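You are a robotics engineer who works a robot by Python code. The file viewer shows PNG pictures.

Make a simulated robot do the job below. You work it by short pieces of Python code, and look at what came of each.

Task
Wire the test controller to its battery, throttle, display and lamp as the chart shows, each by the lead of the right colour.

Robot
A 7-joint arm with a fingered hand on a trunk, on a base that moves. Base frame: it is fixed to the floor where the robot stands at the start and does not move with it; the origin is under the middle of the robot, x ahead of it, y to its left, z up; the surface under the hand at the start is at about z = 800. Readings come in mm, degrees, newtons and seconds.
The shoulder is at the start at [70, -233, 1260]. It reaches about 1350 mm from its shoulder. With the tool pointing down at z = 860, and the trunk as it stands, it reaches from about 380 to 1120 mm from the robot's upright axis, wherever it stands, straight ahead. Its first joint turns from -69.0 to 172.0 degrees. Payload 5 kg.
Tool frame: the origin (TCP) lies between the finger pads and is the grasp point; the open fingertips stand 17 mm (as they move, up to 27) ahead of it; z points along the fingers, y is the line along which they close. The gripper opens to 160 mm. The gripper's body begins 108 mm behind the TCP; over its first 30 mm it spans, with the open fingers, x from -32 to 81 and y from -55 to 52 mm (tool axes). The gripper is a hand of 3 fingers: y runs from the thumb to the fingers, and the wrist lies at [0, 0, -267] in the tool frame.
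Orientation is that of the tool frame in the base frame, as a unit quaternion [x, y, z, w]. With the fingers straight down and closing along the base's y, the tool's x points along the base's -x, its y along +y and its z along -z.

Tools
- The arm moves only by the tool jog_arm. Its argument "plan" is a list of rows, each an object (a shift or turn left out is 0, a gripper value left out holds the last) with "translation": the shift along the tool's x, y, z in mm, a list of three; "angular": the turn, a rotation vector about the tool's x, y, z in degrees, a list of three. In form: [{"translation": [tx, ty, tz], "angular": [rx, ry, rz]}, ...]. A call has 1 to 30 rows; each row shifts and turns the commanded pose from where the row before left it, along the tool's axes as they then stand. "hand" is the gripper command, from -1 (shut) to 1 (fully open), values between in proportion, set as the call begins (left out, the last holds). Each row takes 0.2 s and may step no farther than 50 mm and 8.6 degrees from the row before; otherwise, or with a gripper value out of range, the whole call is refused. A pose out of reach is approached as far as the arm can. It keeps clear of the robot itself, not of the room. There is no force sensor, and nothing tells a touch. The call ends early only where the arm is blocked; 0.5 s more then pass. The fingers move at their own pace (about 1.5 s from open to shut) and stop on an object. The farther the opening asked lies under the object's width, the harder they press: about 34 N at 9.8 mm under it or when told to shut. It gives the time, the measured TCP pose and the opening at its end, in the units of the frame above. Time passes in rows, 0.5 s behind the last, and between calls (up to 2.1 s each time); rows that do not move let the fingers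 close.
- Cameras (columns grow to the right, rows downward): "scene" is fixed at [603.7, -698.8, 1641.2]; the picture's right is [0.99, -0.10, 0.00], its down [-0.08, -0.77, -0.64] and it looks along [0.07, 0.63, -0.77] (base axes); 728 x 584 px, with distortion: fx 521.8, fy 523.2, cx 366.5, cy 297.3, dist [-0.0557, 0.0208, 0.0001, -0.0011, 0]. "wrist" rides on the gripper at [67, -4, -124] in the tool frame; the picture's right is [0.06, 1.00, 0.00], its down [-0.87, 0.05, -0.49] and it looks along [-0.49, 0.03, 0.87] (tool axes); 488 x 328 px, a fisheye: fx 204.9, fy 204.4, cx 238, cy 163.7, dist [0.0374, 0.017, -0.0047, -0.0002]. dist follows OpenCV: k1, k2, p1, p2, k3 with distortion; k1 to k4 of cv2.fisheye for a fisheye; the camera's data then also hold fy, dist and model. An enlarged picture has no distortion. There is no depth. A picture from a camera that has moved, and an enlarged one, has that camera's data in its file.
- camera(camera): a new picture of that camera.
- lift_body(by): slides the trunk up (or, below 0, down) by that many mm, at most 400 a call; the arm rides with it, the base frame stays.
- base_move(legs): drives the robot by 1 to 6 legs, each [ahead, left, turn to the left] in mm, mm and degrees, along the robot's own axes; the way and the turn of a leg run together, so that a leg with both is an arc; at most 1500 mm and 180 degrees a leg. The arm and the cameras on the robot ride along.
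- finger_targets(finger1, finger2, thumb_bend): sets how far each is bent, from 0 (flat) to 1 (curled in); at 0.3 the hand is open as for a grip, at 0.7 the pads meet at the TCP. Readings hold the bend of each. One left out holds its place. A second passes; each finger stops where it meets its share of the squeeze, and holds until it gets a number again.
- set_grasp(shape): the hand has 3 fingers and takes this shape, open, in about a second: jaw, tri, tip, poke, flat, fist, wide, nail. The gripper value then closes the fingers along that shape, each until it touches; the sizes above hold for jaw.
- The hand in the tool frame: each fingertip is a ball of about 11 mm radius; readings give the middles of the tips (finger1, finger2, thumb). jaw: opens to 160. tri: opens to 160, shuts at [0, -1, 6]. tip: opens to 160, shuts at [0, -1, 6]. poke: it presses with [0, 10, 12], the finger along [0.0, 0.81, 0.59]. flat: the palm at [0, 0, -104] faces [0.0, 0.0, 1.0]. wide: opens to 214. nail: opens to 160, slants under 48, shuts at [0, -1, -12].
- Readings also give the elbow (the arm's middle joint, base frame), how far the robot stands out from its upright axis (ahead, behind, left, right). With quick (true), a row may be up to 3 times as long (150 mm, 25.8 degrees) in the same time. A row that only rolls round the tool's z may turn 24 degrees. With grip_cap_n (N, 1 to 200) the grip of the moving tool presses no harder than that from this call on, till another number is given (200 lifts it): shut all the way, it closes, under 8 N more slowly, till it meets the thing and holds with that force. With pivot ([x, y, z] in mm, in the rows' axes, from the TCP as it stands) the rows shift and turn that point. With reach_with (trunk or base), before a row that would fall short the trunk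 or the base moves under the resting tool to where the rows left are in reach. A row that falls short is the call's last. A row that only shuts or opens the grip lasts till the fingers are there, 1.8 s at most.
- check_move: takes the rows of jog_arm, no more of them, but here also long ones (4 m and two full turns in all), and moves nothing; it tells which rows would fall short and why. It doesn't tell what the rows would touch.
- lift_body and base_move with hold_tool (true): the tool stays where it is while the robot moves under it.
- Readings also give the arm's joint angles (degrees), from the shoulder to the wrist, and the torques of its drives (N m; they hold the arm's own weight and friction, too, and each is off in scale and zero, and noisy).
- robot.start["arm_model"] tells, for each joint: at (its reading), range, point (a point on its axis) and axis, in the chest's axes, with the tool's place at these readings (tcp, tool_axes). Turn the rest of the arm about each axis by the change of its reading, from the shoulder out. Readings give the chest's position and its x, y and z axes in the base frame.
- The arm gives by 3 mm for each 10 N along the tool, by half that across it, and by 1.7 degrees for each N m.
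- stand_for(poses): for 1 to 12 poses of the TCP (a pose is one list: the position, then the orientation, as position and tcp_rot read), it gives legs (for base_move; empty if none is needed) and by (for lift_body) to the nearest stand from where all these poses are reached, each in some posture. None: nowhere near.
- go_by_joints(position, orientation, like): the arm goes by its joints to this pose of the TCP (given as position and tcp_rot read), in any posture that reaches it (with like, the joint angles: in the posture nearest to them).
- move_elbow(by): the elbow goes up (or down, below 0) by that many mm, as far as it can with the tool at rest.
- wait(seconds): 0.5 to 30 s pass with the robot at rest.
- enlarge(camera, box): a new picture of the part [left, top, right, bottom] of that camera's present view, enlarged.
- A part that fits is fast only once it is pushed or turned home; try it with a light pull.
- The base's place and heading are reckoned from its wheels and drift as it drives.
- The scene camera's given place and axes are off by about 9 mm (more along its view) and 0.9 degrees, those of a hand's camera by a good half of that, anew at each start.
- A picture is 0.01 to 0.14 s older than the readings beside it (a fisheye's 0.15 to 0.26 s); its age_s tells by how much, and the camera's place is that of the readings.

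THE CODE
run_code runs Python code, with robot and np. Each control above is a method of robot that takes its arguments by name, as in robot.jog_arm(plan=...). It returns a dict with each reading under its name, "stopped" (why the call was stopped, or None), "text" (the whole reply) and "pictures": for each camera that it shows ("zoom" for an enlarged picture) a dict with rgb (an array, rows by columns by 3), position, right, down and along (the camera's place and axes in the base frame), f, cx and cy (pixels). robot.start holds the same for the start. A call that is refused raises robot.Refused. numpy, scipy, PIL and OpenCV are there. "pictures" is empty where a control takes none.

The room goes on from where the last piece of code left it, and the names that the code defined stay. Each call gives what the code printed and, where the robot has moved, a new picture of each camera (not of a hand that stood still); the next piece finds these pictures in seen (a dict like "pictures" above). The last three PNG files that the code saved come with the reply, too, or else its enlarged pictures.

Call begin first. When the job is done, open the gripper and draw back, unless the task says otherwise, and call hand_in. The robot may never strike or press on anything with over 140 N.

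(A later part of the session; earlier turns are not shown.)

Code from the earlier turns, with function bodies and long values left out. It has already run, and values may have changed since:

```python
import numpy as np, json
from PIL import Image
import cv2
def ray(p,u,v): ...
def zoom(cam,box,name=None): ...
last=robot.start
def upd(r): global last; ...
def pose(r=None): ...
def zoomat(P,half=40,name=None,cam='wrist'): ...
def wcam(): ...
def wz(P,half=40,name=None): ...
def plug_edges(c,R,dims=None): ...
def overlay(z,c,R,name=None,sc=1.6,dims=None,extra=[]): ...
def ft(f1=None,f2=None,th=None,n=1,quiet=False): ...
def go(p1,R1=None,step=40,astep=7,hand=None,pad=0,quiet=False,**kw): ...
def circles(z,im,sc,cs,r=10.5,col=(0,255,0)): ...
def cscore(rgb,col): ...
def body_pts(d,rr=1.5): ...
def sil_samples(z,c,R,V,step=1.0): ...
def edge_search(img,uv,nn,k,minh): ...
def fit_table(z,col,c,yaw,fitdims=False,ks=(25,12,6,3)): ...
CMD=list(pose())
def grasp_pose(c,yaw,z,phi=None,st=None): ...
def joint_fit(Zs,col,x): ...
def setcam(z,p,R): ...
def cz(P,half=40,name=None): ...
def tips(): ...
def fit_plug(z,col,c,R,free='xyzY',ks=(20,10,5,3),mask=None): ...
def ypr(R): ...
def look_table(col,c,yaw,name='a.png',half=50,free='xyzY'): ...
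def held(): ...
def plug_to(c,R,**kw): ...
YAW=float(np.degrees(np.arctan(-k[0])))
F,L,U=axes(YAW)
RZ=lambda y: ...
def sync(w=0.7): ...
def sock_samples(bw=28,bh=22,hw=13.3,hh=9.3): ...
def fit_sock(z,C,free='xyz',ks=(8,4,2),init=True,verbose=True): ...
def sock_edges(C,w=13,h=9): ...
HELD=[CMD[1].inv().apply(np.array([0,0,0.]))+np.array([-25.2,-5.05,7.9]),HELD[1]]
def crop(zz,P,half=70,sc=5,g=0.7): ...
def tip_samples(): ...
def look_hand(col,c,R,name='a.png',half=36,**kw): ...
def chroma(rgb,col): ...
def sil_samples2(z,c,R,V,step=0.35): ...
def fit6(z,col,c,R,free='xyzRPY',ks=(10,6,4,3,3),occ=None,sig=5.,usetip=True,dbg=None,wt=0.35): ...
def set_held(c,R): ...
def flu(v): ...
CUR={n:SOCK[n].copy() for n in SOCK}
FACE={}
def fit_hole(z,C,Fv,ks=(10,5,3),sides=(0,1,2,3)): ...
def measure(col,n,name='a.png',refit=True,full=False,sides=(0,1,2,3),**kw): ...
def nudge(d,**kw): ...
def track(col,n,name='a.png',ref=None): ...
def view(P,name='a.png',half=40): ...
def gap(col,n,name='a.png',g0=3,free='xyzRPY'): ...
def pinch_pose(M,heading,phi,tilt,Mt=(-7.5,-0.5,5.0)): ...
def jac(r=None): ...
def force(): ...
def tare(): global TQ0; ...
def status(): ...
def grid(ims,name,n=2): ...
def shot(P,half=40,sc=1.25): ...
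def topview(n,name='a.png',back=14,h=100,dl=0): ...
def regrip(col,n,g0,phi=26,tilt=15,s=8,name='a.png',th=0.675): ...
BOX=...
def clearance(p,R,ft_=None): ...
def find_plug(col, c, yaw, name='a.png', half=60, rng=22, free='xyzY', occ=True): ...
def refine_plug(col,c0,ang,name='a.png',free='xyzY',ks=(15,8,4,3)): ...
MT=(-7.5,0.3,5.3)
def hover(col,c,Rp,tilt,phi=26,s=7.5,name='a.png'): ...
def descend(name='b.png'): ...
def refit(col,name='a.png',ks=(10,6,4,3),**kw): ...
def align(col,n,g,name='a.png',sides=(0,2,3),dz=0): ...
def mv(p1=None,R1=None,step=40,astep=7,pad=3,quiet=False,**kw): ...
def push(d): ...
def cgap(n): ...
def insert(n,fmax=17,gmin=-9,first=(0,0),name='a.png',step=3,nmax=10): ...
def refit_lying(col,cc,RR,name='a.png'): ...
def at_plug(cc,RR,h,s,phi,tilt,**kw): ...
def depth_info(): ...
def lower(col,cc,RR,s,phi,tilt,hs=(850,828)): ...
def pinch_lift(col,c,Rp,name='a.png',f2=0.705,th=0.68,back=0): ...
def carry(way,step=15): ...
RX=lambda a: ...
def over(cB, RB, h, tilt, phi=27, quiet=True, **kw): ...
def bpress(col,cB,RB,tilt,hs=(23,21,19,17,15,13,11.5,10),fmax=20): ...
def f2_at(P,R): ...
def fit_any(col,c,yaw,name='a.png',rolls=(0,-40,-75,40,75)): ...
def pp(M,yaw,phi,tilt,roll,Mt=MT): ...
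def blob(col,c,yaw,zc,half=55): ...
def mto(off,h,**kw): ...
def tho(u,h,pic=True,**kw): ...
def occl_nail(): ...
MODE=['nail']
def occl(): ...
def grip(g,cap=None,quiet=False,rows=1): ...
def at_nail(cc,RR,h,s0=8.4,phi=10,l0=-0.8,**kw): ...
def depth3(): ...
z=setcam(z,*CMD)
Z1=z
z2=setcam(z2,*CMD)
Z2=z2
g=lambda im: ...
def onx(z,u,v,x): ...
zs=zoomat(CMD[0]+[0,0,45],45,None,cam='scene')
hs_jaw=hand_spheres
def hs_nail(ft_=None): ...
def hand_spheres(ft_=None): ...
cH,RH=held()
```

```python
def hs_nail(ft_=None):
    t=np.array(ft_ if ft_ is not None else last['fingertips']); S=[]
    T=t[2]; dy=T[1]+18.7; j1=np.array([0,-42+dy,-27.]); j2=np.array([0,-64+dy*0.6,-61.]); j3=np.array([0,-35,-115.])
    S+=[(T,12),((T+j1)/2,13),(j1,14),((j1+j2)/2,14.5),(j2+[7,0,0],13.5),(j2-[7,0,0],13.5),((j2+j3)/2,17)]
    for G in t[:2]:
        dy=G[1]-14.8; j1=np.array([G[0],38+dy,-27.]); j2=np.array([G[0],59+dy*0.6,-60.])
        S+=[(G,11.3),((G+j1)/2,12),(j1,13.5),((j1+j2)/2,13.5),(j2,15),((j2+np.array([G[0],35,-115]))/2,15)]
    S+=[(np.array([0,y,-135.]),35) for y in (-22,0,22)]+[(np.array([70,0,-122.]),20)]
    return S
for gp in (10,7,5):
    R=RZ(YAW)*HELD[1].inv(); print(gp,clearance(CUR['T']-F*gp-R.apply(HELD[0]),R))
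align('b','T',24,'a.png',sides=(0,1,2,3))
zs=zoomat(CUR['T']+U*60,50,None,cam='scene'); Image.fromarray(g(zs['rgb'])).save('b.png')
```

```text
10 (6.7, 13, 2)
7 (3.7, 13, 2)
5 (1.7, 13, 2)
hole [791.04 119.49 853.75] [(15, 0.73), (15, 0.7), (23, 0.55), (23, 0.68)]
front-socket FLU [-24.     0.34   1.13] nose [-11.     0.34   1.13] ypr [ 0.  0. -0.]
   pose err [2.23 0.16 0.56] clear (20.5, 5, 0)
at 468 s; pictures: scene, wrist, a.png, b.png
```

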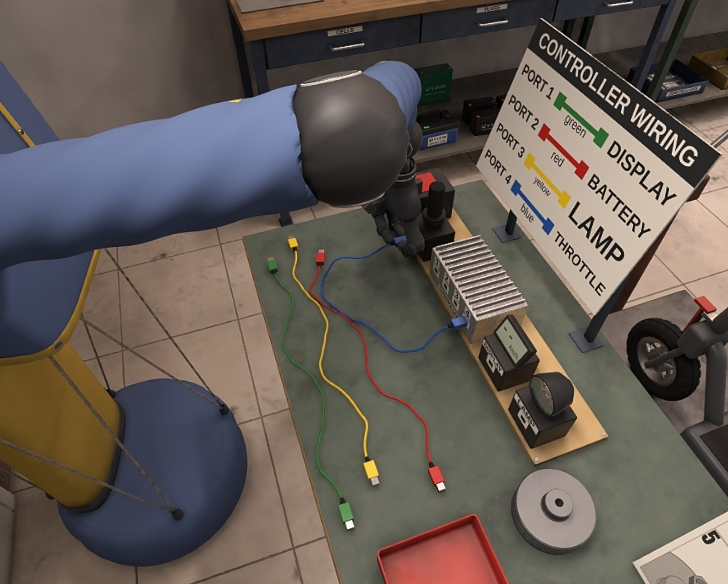

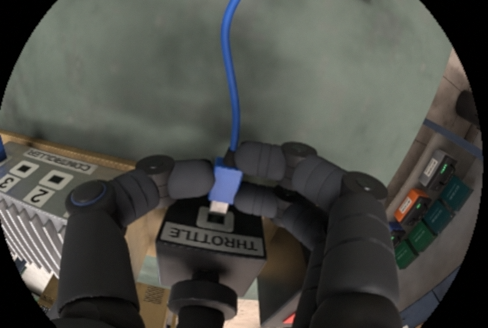

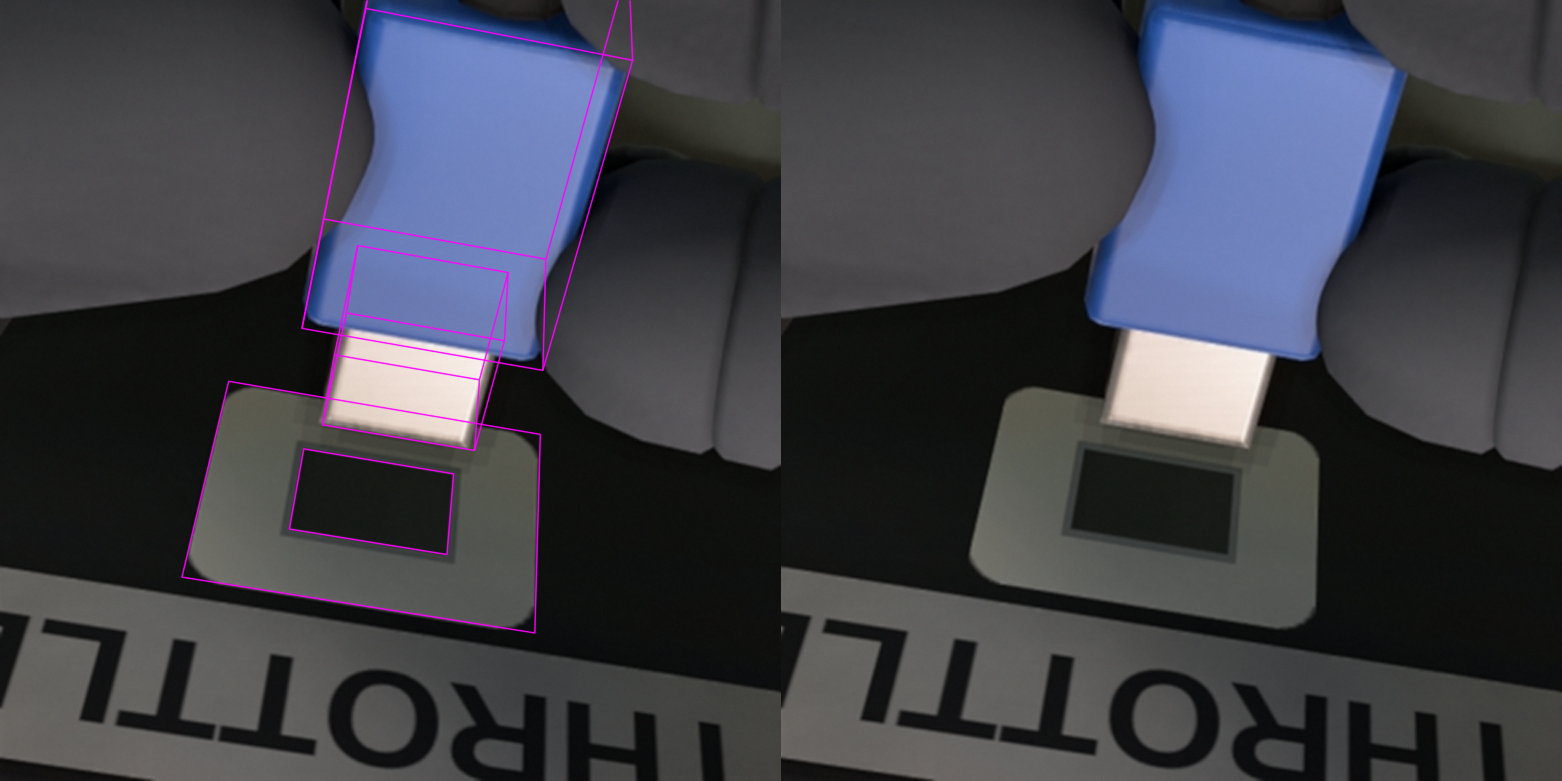

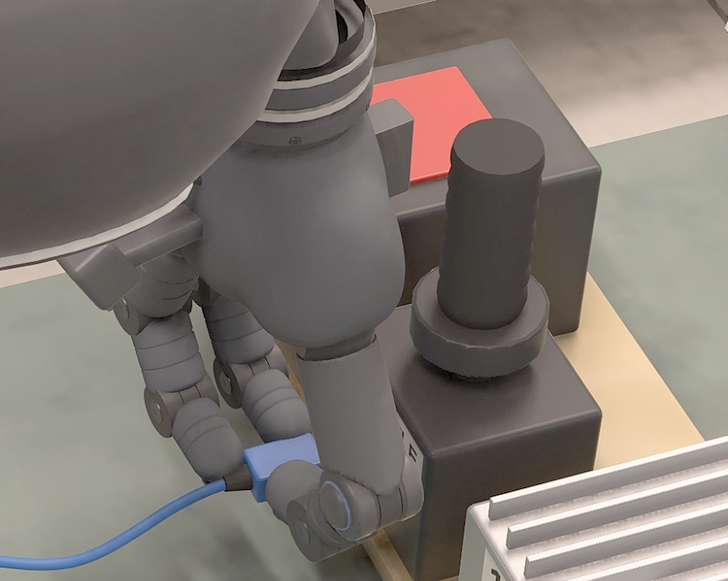

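```python
upd(robot.wait(seconds=0.6)); print(flu(pose()[0]-CMD[0]))
C=measure('b','T','b.png',refit=False,full=True); print(FACE)
align('b','T',19,'a.png',sides=(0,1,2,3))
```

```text
[2.33 0.14 0.46]
sock [791.21 119.48 853.07] [(29, 0.05), (29, -0.01), (41, -0.09), (14, -0.17), (15, 0.86), (15, 1.29), (23, 1.91), (23, -0.1)]
front-socket FLU [-24.16   0.39   1.81] nose [-11.16   0.39   1.81] ypr [ 0.  0. -0.]
{'4': 800.07, 'T': np.float64(797.5867641758128)}
hole [791.34 118.9  853.95] [(15, 1.15), (15, 0.81), (23, 0.09), (23, 0.07)]
front-socket FLU [-19.     0.59  -0.88] nose [-6.    0.59 -0.88] ypr [ 0.  0. -0.]
   pose err [0.89 1.51 2.07] clear (15.3, 5, 0)
at 470 s; pictures: scene, wrist, b.png, a.png
```

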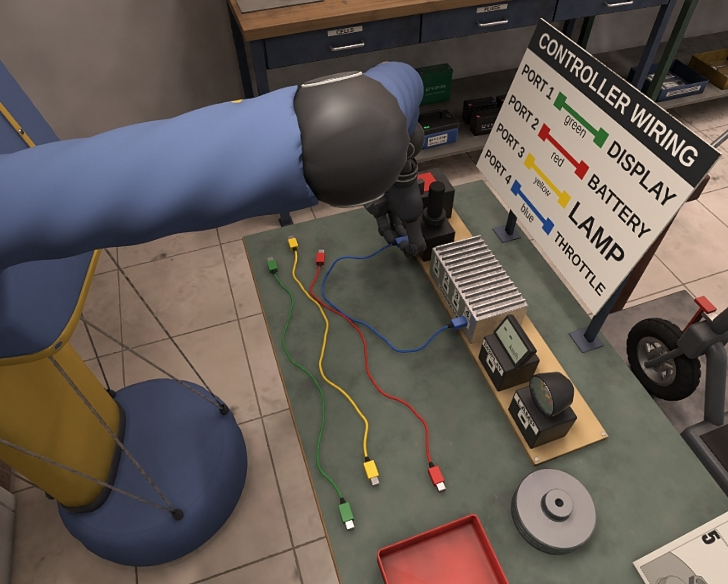

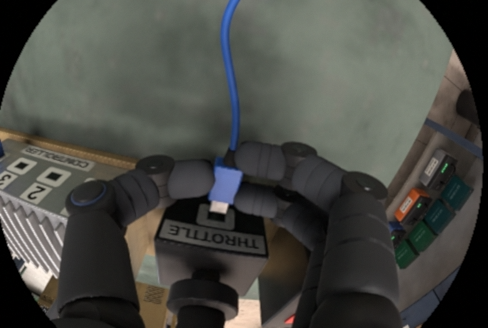

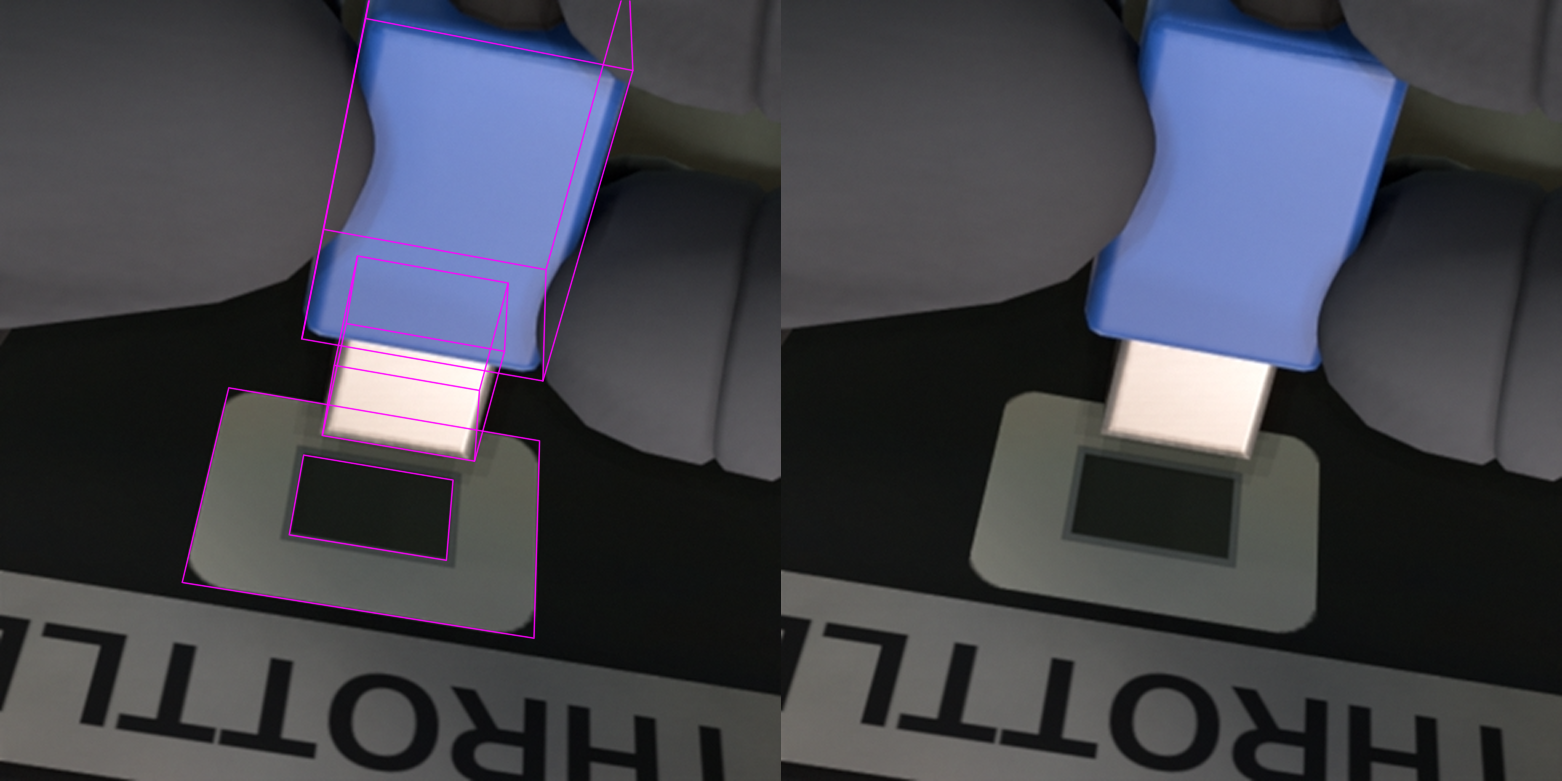

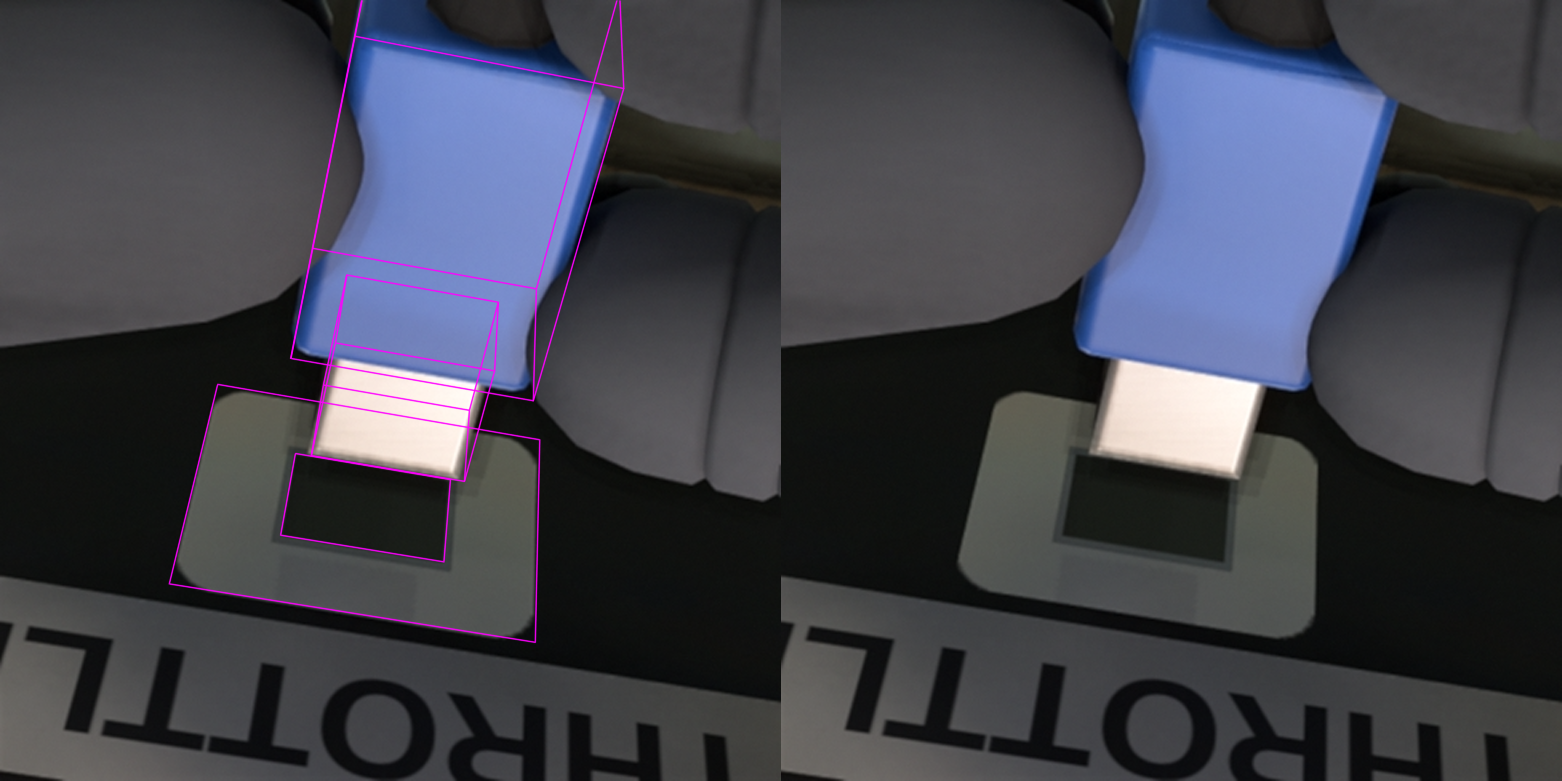

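```python
def meas(col,n,name='a.png'):
    cH,RH=held(); C0=CUR[n]
    z=cz((cH+RH.apply([-8,0,0])+C0)/2 if np.linalg.norm(cH-C0)<30 else C0,40)
    C=fit_sock(z,C0,ks=(14,8,4,2),init=False,verbose=False)
    assert np.linalg.norm(C-C0)<6,(C,C0)
    CUR[n]=C; FACE[n]=C@F
    print('sock',C,'front-socket FLU',flu(cH-C),'pose err',flu(pose()[0]-CMD[0]))
    if name: 
        im=overlay(z,cH,RH,extra=sock_edges(C)+sock_edges(C,28,22)); Image.fromarray(np.hstack([im,cv2.resize(z['rgb'],None,fx=1.6,fy=1.6,interpolation=cv2.INTER_CUBIC)])).save(name)
    return flu(cH-C)
def align2(col,n,g,name='a.png',dz=0):
    plug_to(CUR[n]-F*g+U*dz,RZ(YAW),step=5,quiet=True); return meas(col,n,name)
meas('b','T','b.png')
align2('b','T',17.5)
```

```text
sock [792.29 119.19 853.31] front-socket FLU [-19.99   0.52  -0.24] pose err [0.89 1.51 2.07]
sock [791.93 119.28 853.6 ] front-socket FLU [-17.17  -0.17  -0.28] pose err [0.53 0.61 0.73]
at 471 s; pictures: scene, wrist, b.png, a.png
```

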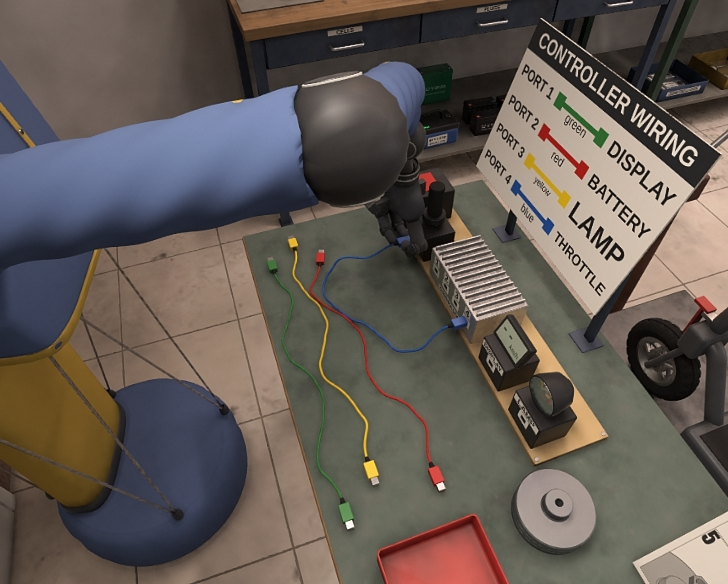

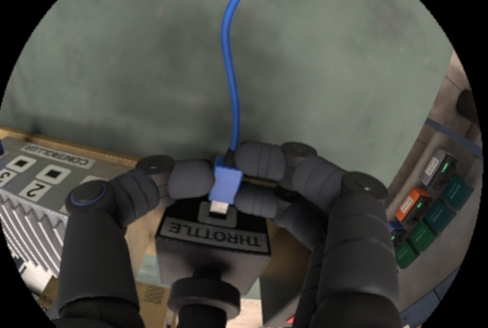

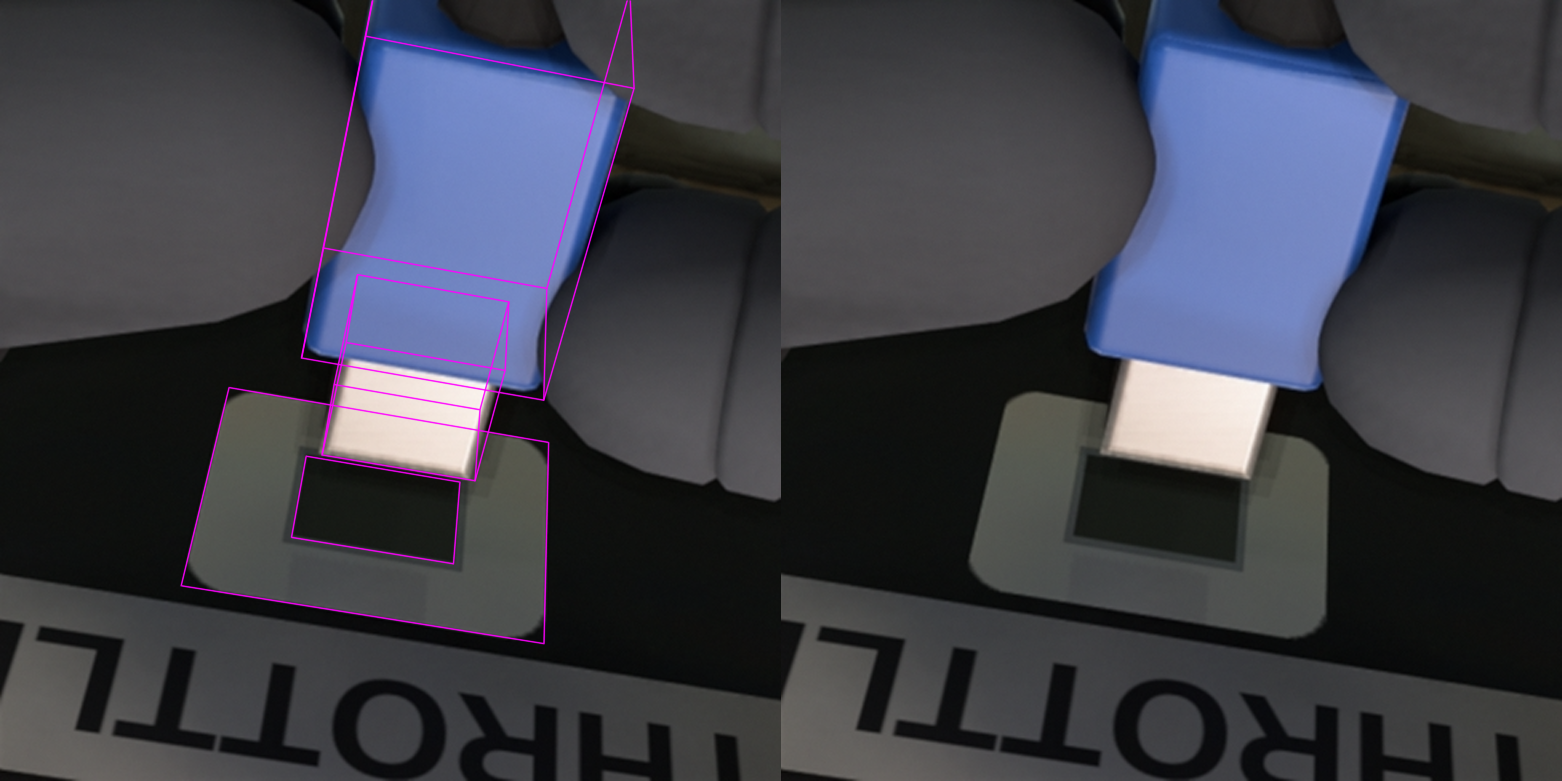

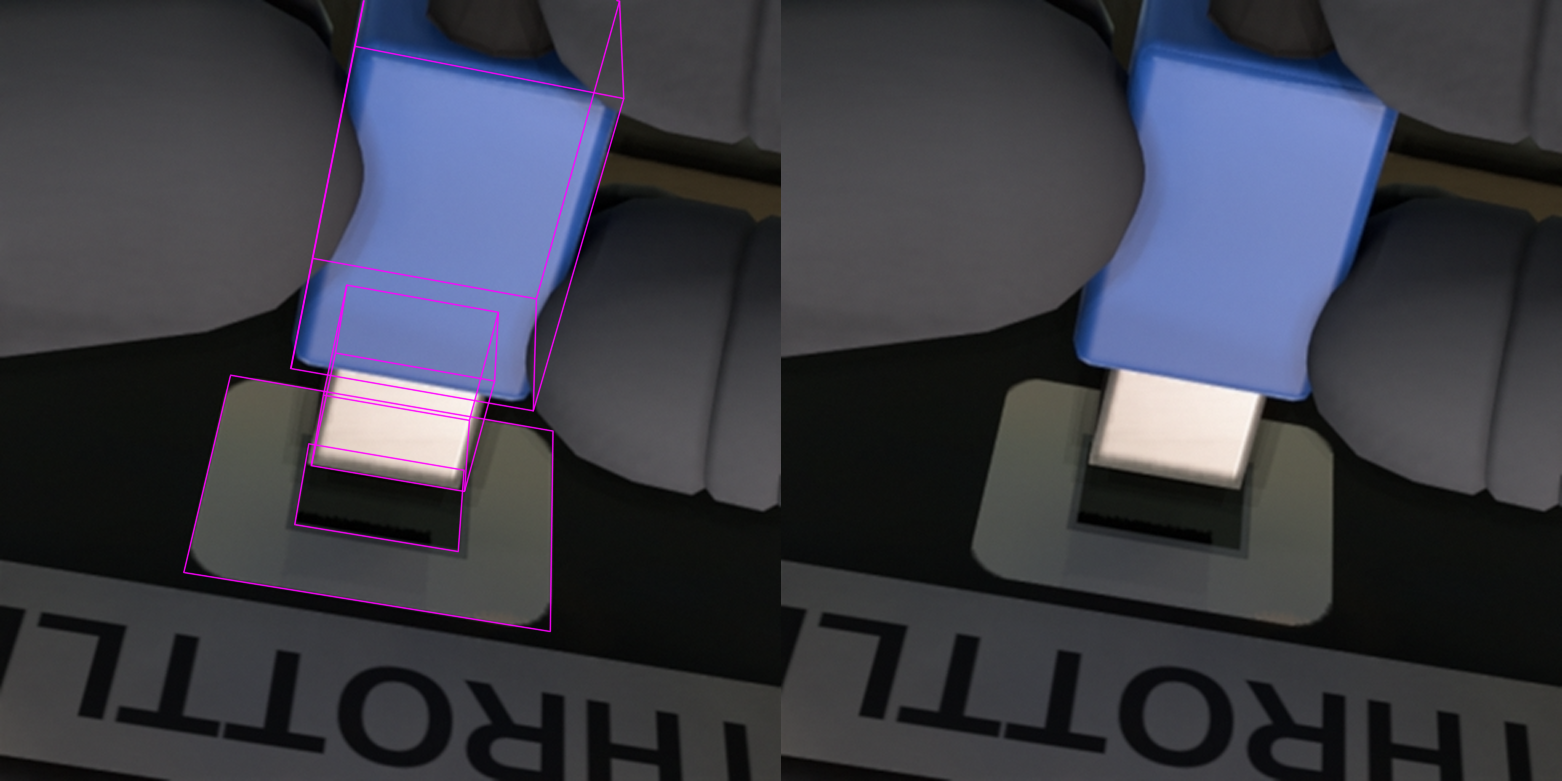

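```python
def ins(n,gmin=5,fmax=12,name='a.png',step=3,nmax=8,dotare=True):
    ims=[]; d=[step,0,0]; t0=np.array(last['fingertips'])
    if dotare: tare()
    for i in range(nmax):
        d[0]=min(step,cgap(n)-gmin)
        push(d); fo=force(); print('cmd gap',round(cgap(n),1))
        ims.append(shot(CUR[n]-F*8,sc=1.0))
        lost=np.abs(np.array(last['fingertips'])-t0)[:,1].max()>4
        if lost: print('GRIP CHANGED',last['fingertips'])
        if lost or last['stopped'] or fo[0]>fmax or cgap(n)<gmin+0.3 or (cgap(n)>8.5 and fo[0]>6): break
        d=[step,0 if abs(fo[1])<2 else -0.2*fo[1],0 if abs(fo[2])<3 else -0.15*fo[2]]
    grid(ims[-6:],name,3)
ins('T',gmin=5.2)
```

```text
err FLU [0.62 1.94 0.93] force FLU [ 0.2 -0.2  1. ] tips [[-15.7, 14.8, -12.8], [0.1, -18.7, -14.1]]
cmd gap 14.2
   err FLU [0.52 0.75 0.13] force FLU [ 0.3 -0.1 -0.2] tips [[-15.7, 14.8, -12.8], [0.1, -18.7, -14.1]]
cmd gap 11.2
   err FLU [1.   0.24 0.33] force FLU [ 2.6 -1.2  0.5] tips [[-15.7, 14.8, -12.8], [0.1, -18.7, -14.1]]
cmd gap 8.2
   err FLU [-0.28  0.87  1.13] force FLU [ 3.8 -2.   1.6] tips [[-14.6, 14.9, -11.5], [0.1, -18.7, -14.1]]
cmd gap 5.2
at 474 s; pictures: scene, wrist, a.png
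```

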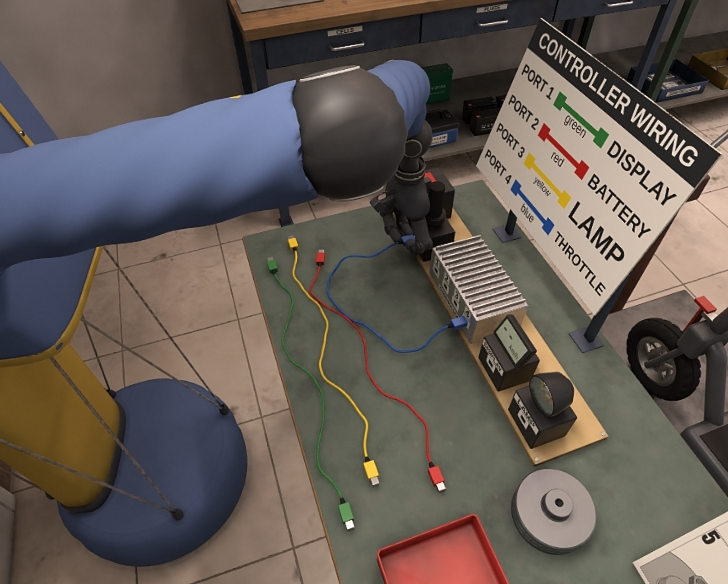

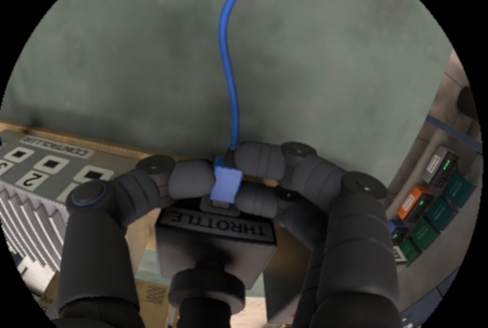

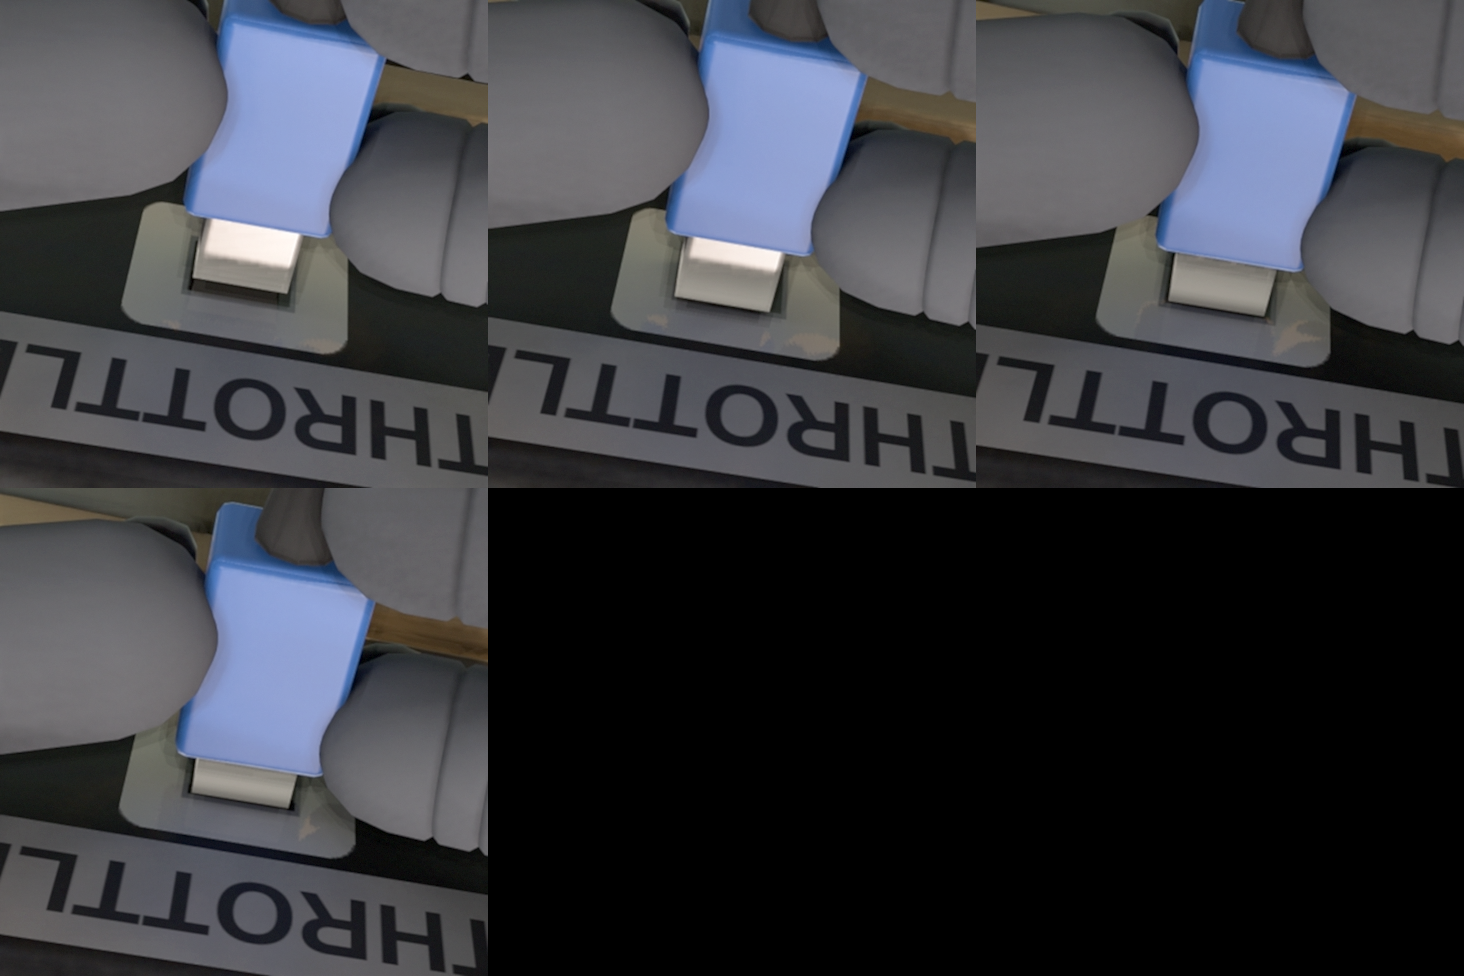

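```python
ins('T',gmin=2.4,fmax=9,step=1.5,dotare=False)
zs=zoomat(CUR['T']+U*60,50,None,cam='scene'); Image.fromarray(g(zs['rgb'])).save('b.png')
```

```text
err FLU [-0.94  0.98 -0.17] force FLU [ 6.6 -2.1 -0.4] tips [[-15.2, 15.4, -11.9], [0.1, -18.7, -14.1]]
cmd gap 3.7
   err FLU [-1.66  0.84  0.13] force FLU [ 6.9 -0.4 -0. ] tips [[-14.3, 14.7, -11.1], [0.1, -18.7, -14.1]]
cmd gap 2.4
at 475 s; pictures: scene, wrist, a.png, b.png
```

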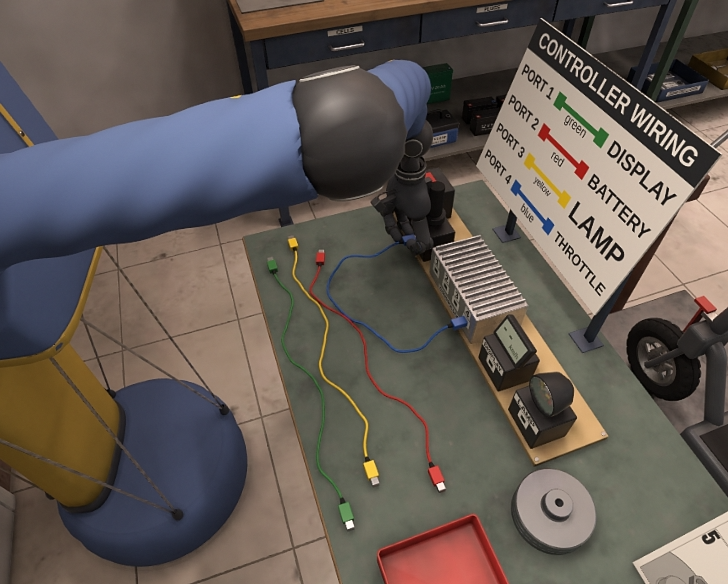

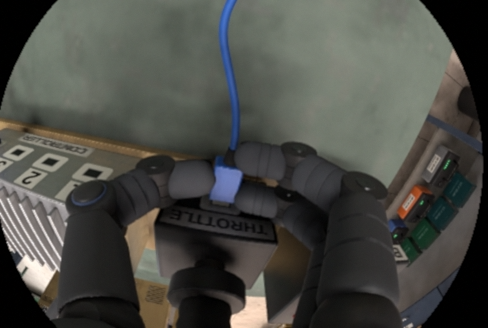

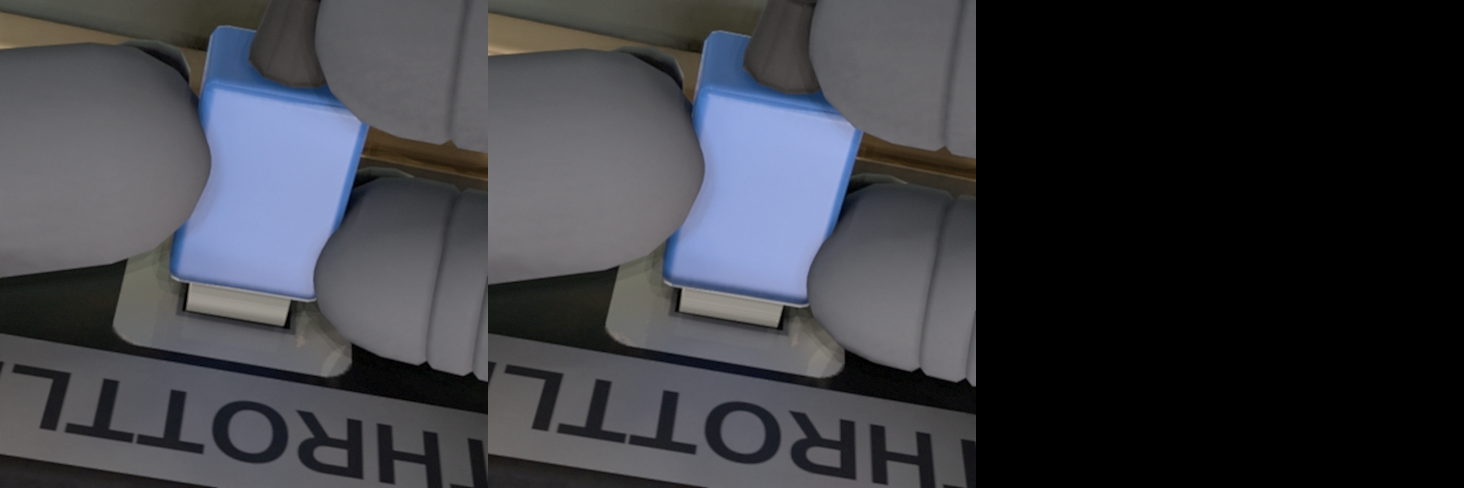

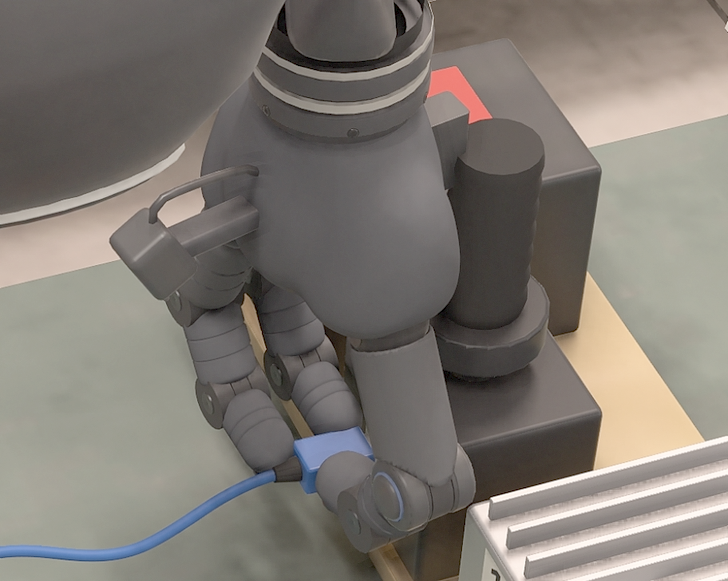

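```python
def clear_all(p,R,ft_=None,k=4):
    o=[]
    for i,(c,r) in enumerate(hand_spheres(ft_)):
        q=flu(p+R.apply(c))
        for j,(lo,hi) in enumerate(BOX):
            o.append((round(float(np.linalg.norm(np.maximum(0,np.maximum(np.array(lo)-q,q-np.array(hi))))-r),1),i,j))
    return sorted(o)[:k]
push([-2.5,0,0])
print(clear_all(*CMD)); print(clear_all(*CMD,[[15,22,-12],[-15,22,-12],[0,-24,-13]]))
grip(-0.70,rows=3)
print(force().round(1))
view(CUR['T']-F*12,'a.png')
```

```text
err FLU [ 0.7   0.66 -0.17] force FLU [ 1.3 -1.6  0.7] tips [[-15.5, 15.5, -11.8], [0.1, -18.7, -14.1]]
[(1.1, 13, 2), (2.3, 14, 2), (2.6, 19, 3), (3.8, 15, 2)]
[(2.6, 13, 2), (2.6, 19, 3), (3.4, 5, 0), (3.9, 14, 2)]
grip -0.7 [[14.4, 23.0, -12.0], [-14.7, 21.8, -12.4], [-0.1, -24.6, -12.5]] 24.2
[ 0.  -0.1 -0.3]
at 477 s; pictures: scene, wrist, a.png
```

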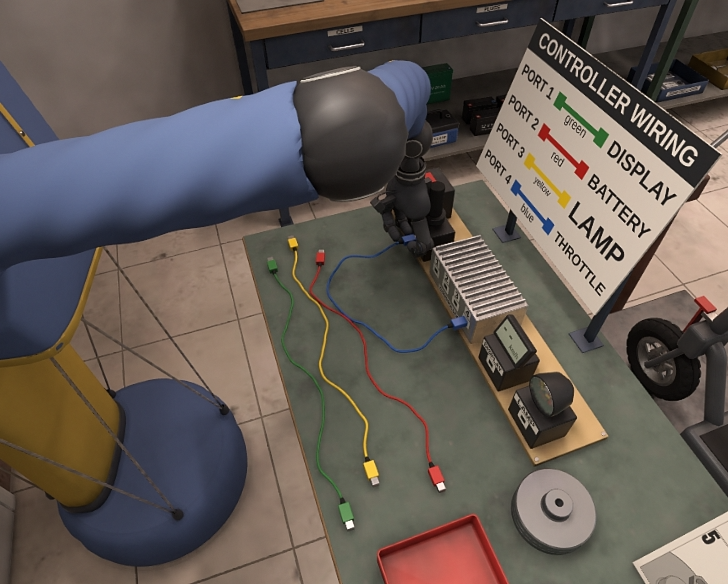

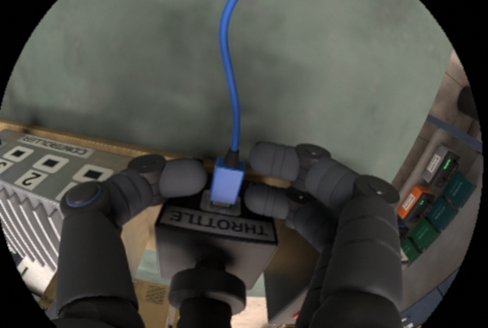

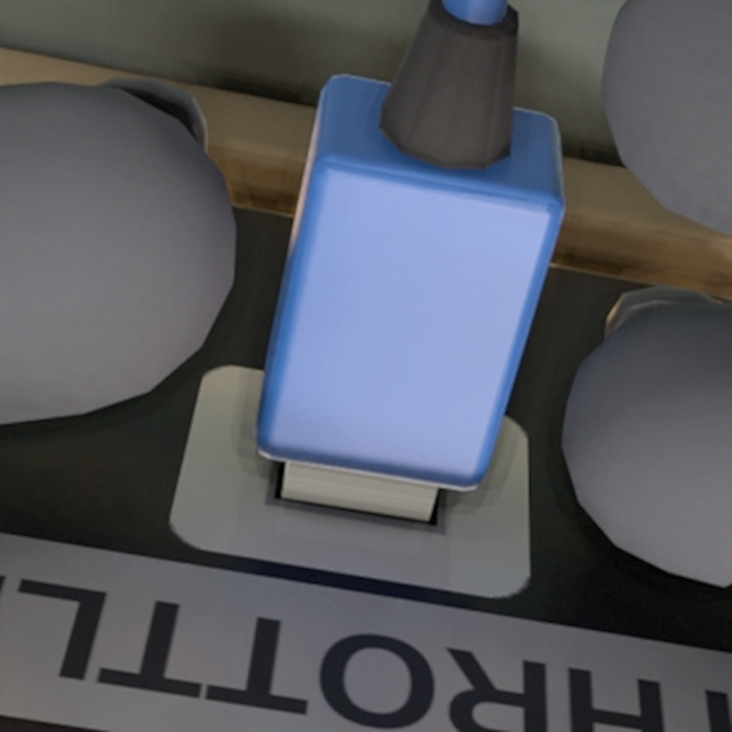

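```python
nudge([-4,0,8],step=5,quiet=True); nudge([-6,0,22],step=10,quiet=True); nudge([-35,0,40],step=25,quiet=True)
upd(robot.set_grasp(shape='jaw')); MODE[0]='jaw'
ft(0.0,0.61,0.61,n=2)
p,R=pinch_pose(CUR['T']-F*(4.5+20)+U*20,YAW,26,15,Mt=MT); print(clear_all(p,R))
p0,R0=pinch_pose(CUR['T']-F*(20)+U*1,YAW,26,15,Mt=MT); print(clear_all(p0,R0,[last['fingertips'][0],[-15,17,6],[0,-17,5]]))
mv(p-F*20+U*25,R,step=15,astep=5,quiet=True)
mv(p,R,step=10,quiet=True)
cc,RR,z=gap('b','T','a.png',g0=4.5)
```

```text
(0.0, 0.61, 0.61) [0.01, 0.56, 0.37] [[15.5, 124.8, -15.6], [-15.0, 36.3, 10.6], [-0.5, -48.7, 12.0]] 163.1
[(0.1, 1, 0), (5.9, 1, 1), (6.0, 2, 1), (6.4, 0, 2)]
[(4.5, 1, 2), (8.5, 0, 2), (9.6, 9, 2), (11.4, 2, 2)]
plug [-5.54  0.64 -1.28] [-0.23  1.62 -1.46] [244, 0.12]
at 488 s; pictures: scene, wrist, a.png
```

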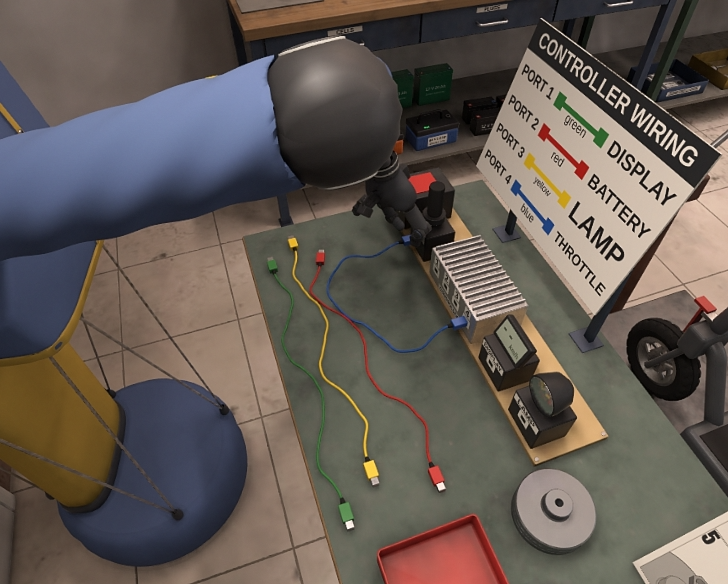

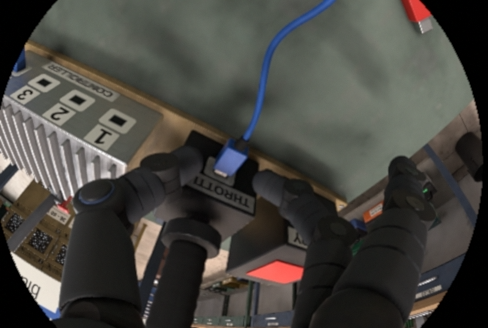

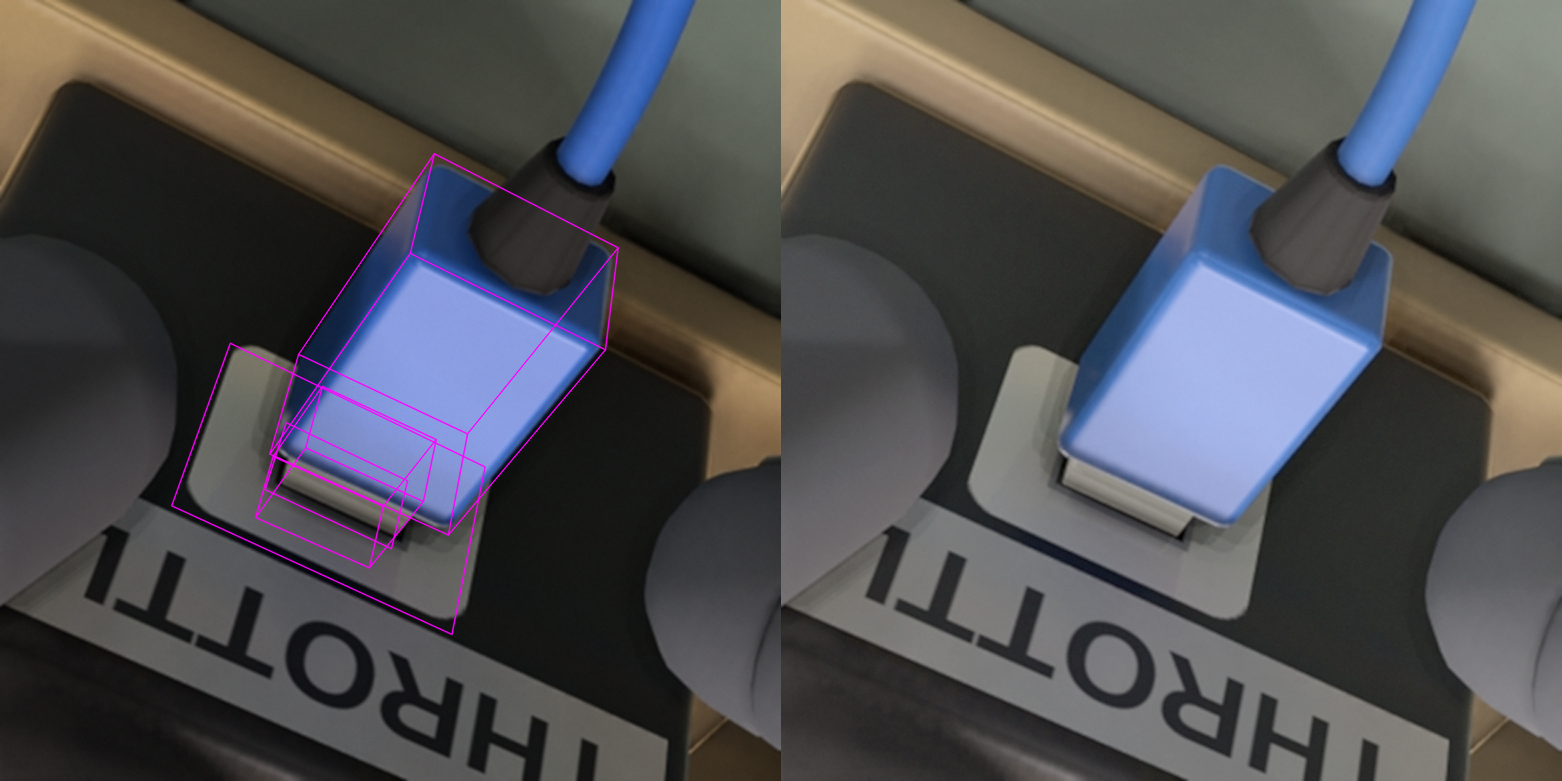

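```python
print(last['bend'],last['fingertips'],flu(pose()[0]-CMD[0]),clear_all(*CMD))
upd(robot.jog_arm(plan=[{}],grip_cap_n=200)); print(last['bend'],last['fingertips'])
ft(None,0.63,0.63,n=2); print(clear_all(*CMD))
```

```text
[0.01, 0.61, 0.61] [[15.5, 124.8, -15.6], [-15.4, 28.4, 6.2], [-0.4, -29.2, 4.3]] [ 1.42  0.54 -0.81] [(7.7, 0, 2), (11.4, 1, 2), (18.6, 9, 2), (20.1, 2, 1)]
[0.0, 0.61, 0.61] [[15.4, 127.2, -17.2], [-15.4, 28.4, 6.2], [-0.4, -29.2, 4.3]]
(None, 0.63, 0.63) [0.0, 0.63, 0.63] [[14.7, 125.7, -15.3], [-15.1, 24.9, 6.6], [-0.2, -26.0, 5.3]] 139.7
[(9.0, 0, 2), (10.6, 1, 2), (17.2, 9, 2), (21.8, 0, 3)]
at 490 s; pictures: scene, wrist
```

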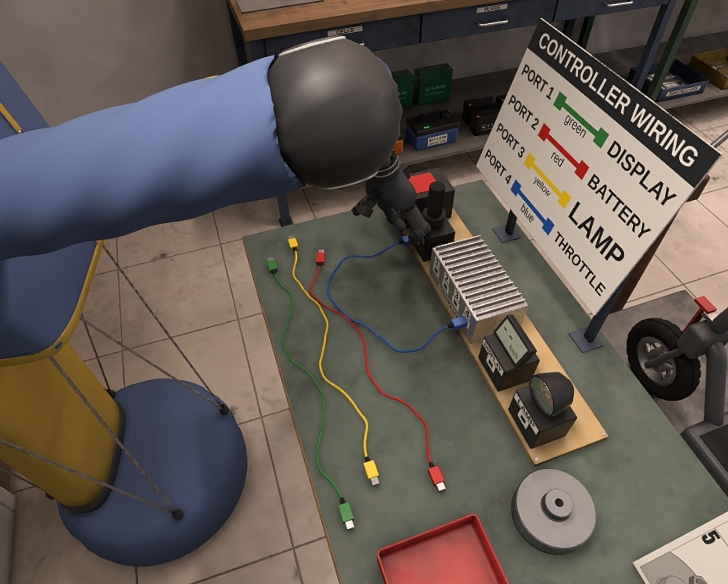

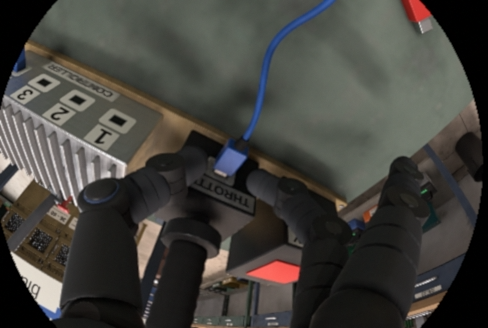

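```python
cc=regrip('b','T',4.5,name=None)
ims=[]
for i in range(3):
    push([3,0,0]); ims.append(shot(CUR['T']-F*10,sc=1.0))
    if force()[0]>13: break
grid(ims,'a.png',3)
```

```text
plug [-5.43  0.62 -1.42] [-0.27  1.56 -1.48] [244, 0.11]
   err FLU [ 1.    0.66 -1.53] force FLU [ 0.1 -0.4  0.4] tips [[-14.8, 12.0, 4.6], [0.0, -17.2, 6.4]]
   err FLU [-0.43 -0.12  0.57] force FLU [ 4.5 -0.3 -0.7] tips [[-14.8, 12.0, 4.6], [0.7, -17.8, 5.1]]
   err FLU [-0.6   0.14 -0.53] force FLU [11.2  0.9 -1.1] tips [[-14.8, 13.5, 4.2], [-0.8, -16.2, 6.5]]
   err FLU [-0.57 -0.06 -0.53] force FLU [9.  0.8 0.4] tips [[-15.1, 15.5, 4.3], [-0.1, -16.0, 4.8]]
at 498 s; pictures: scene, wrist, a.png
```

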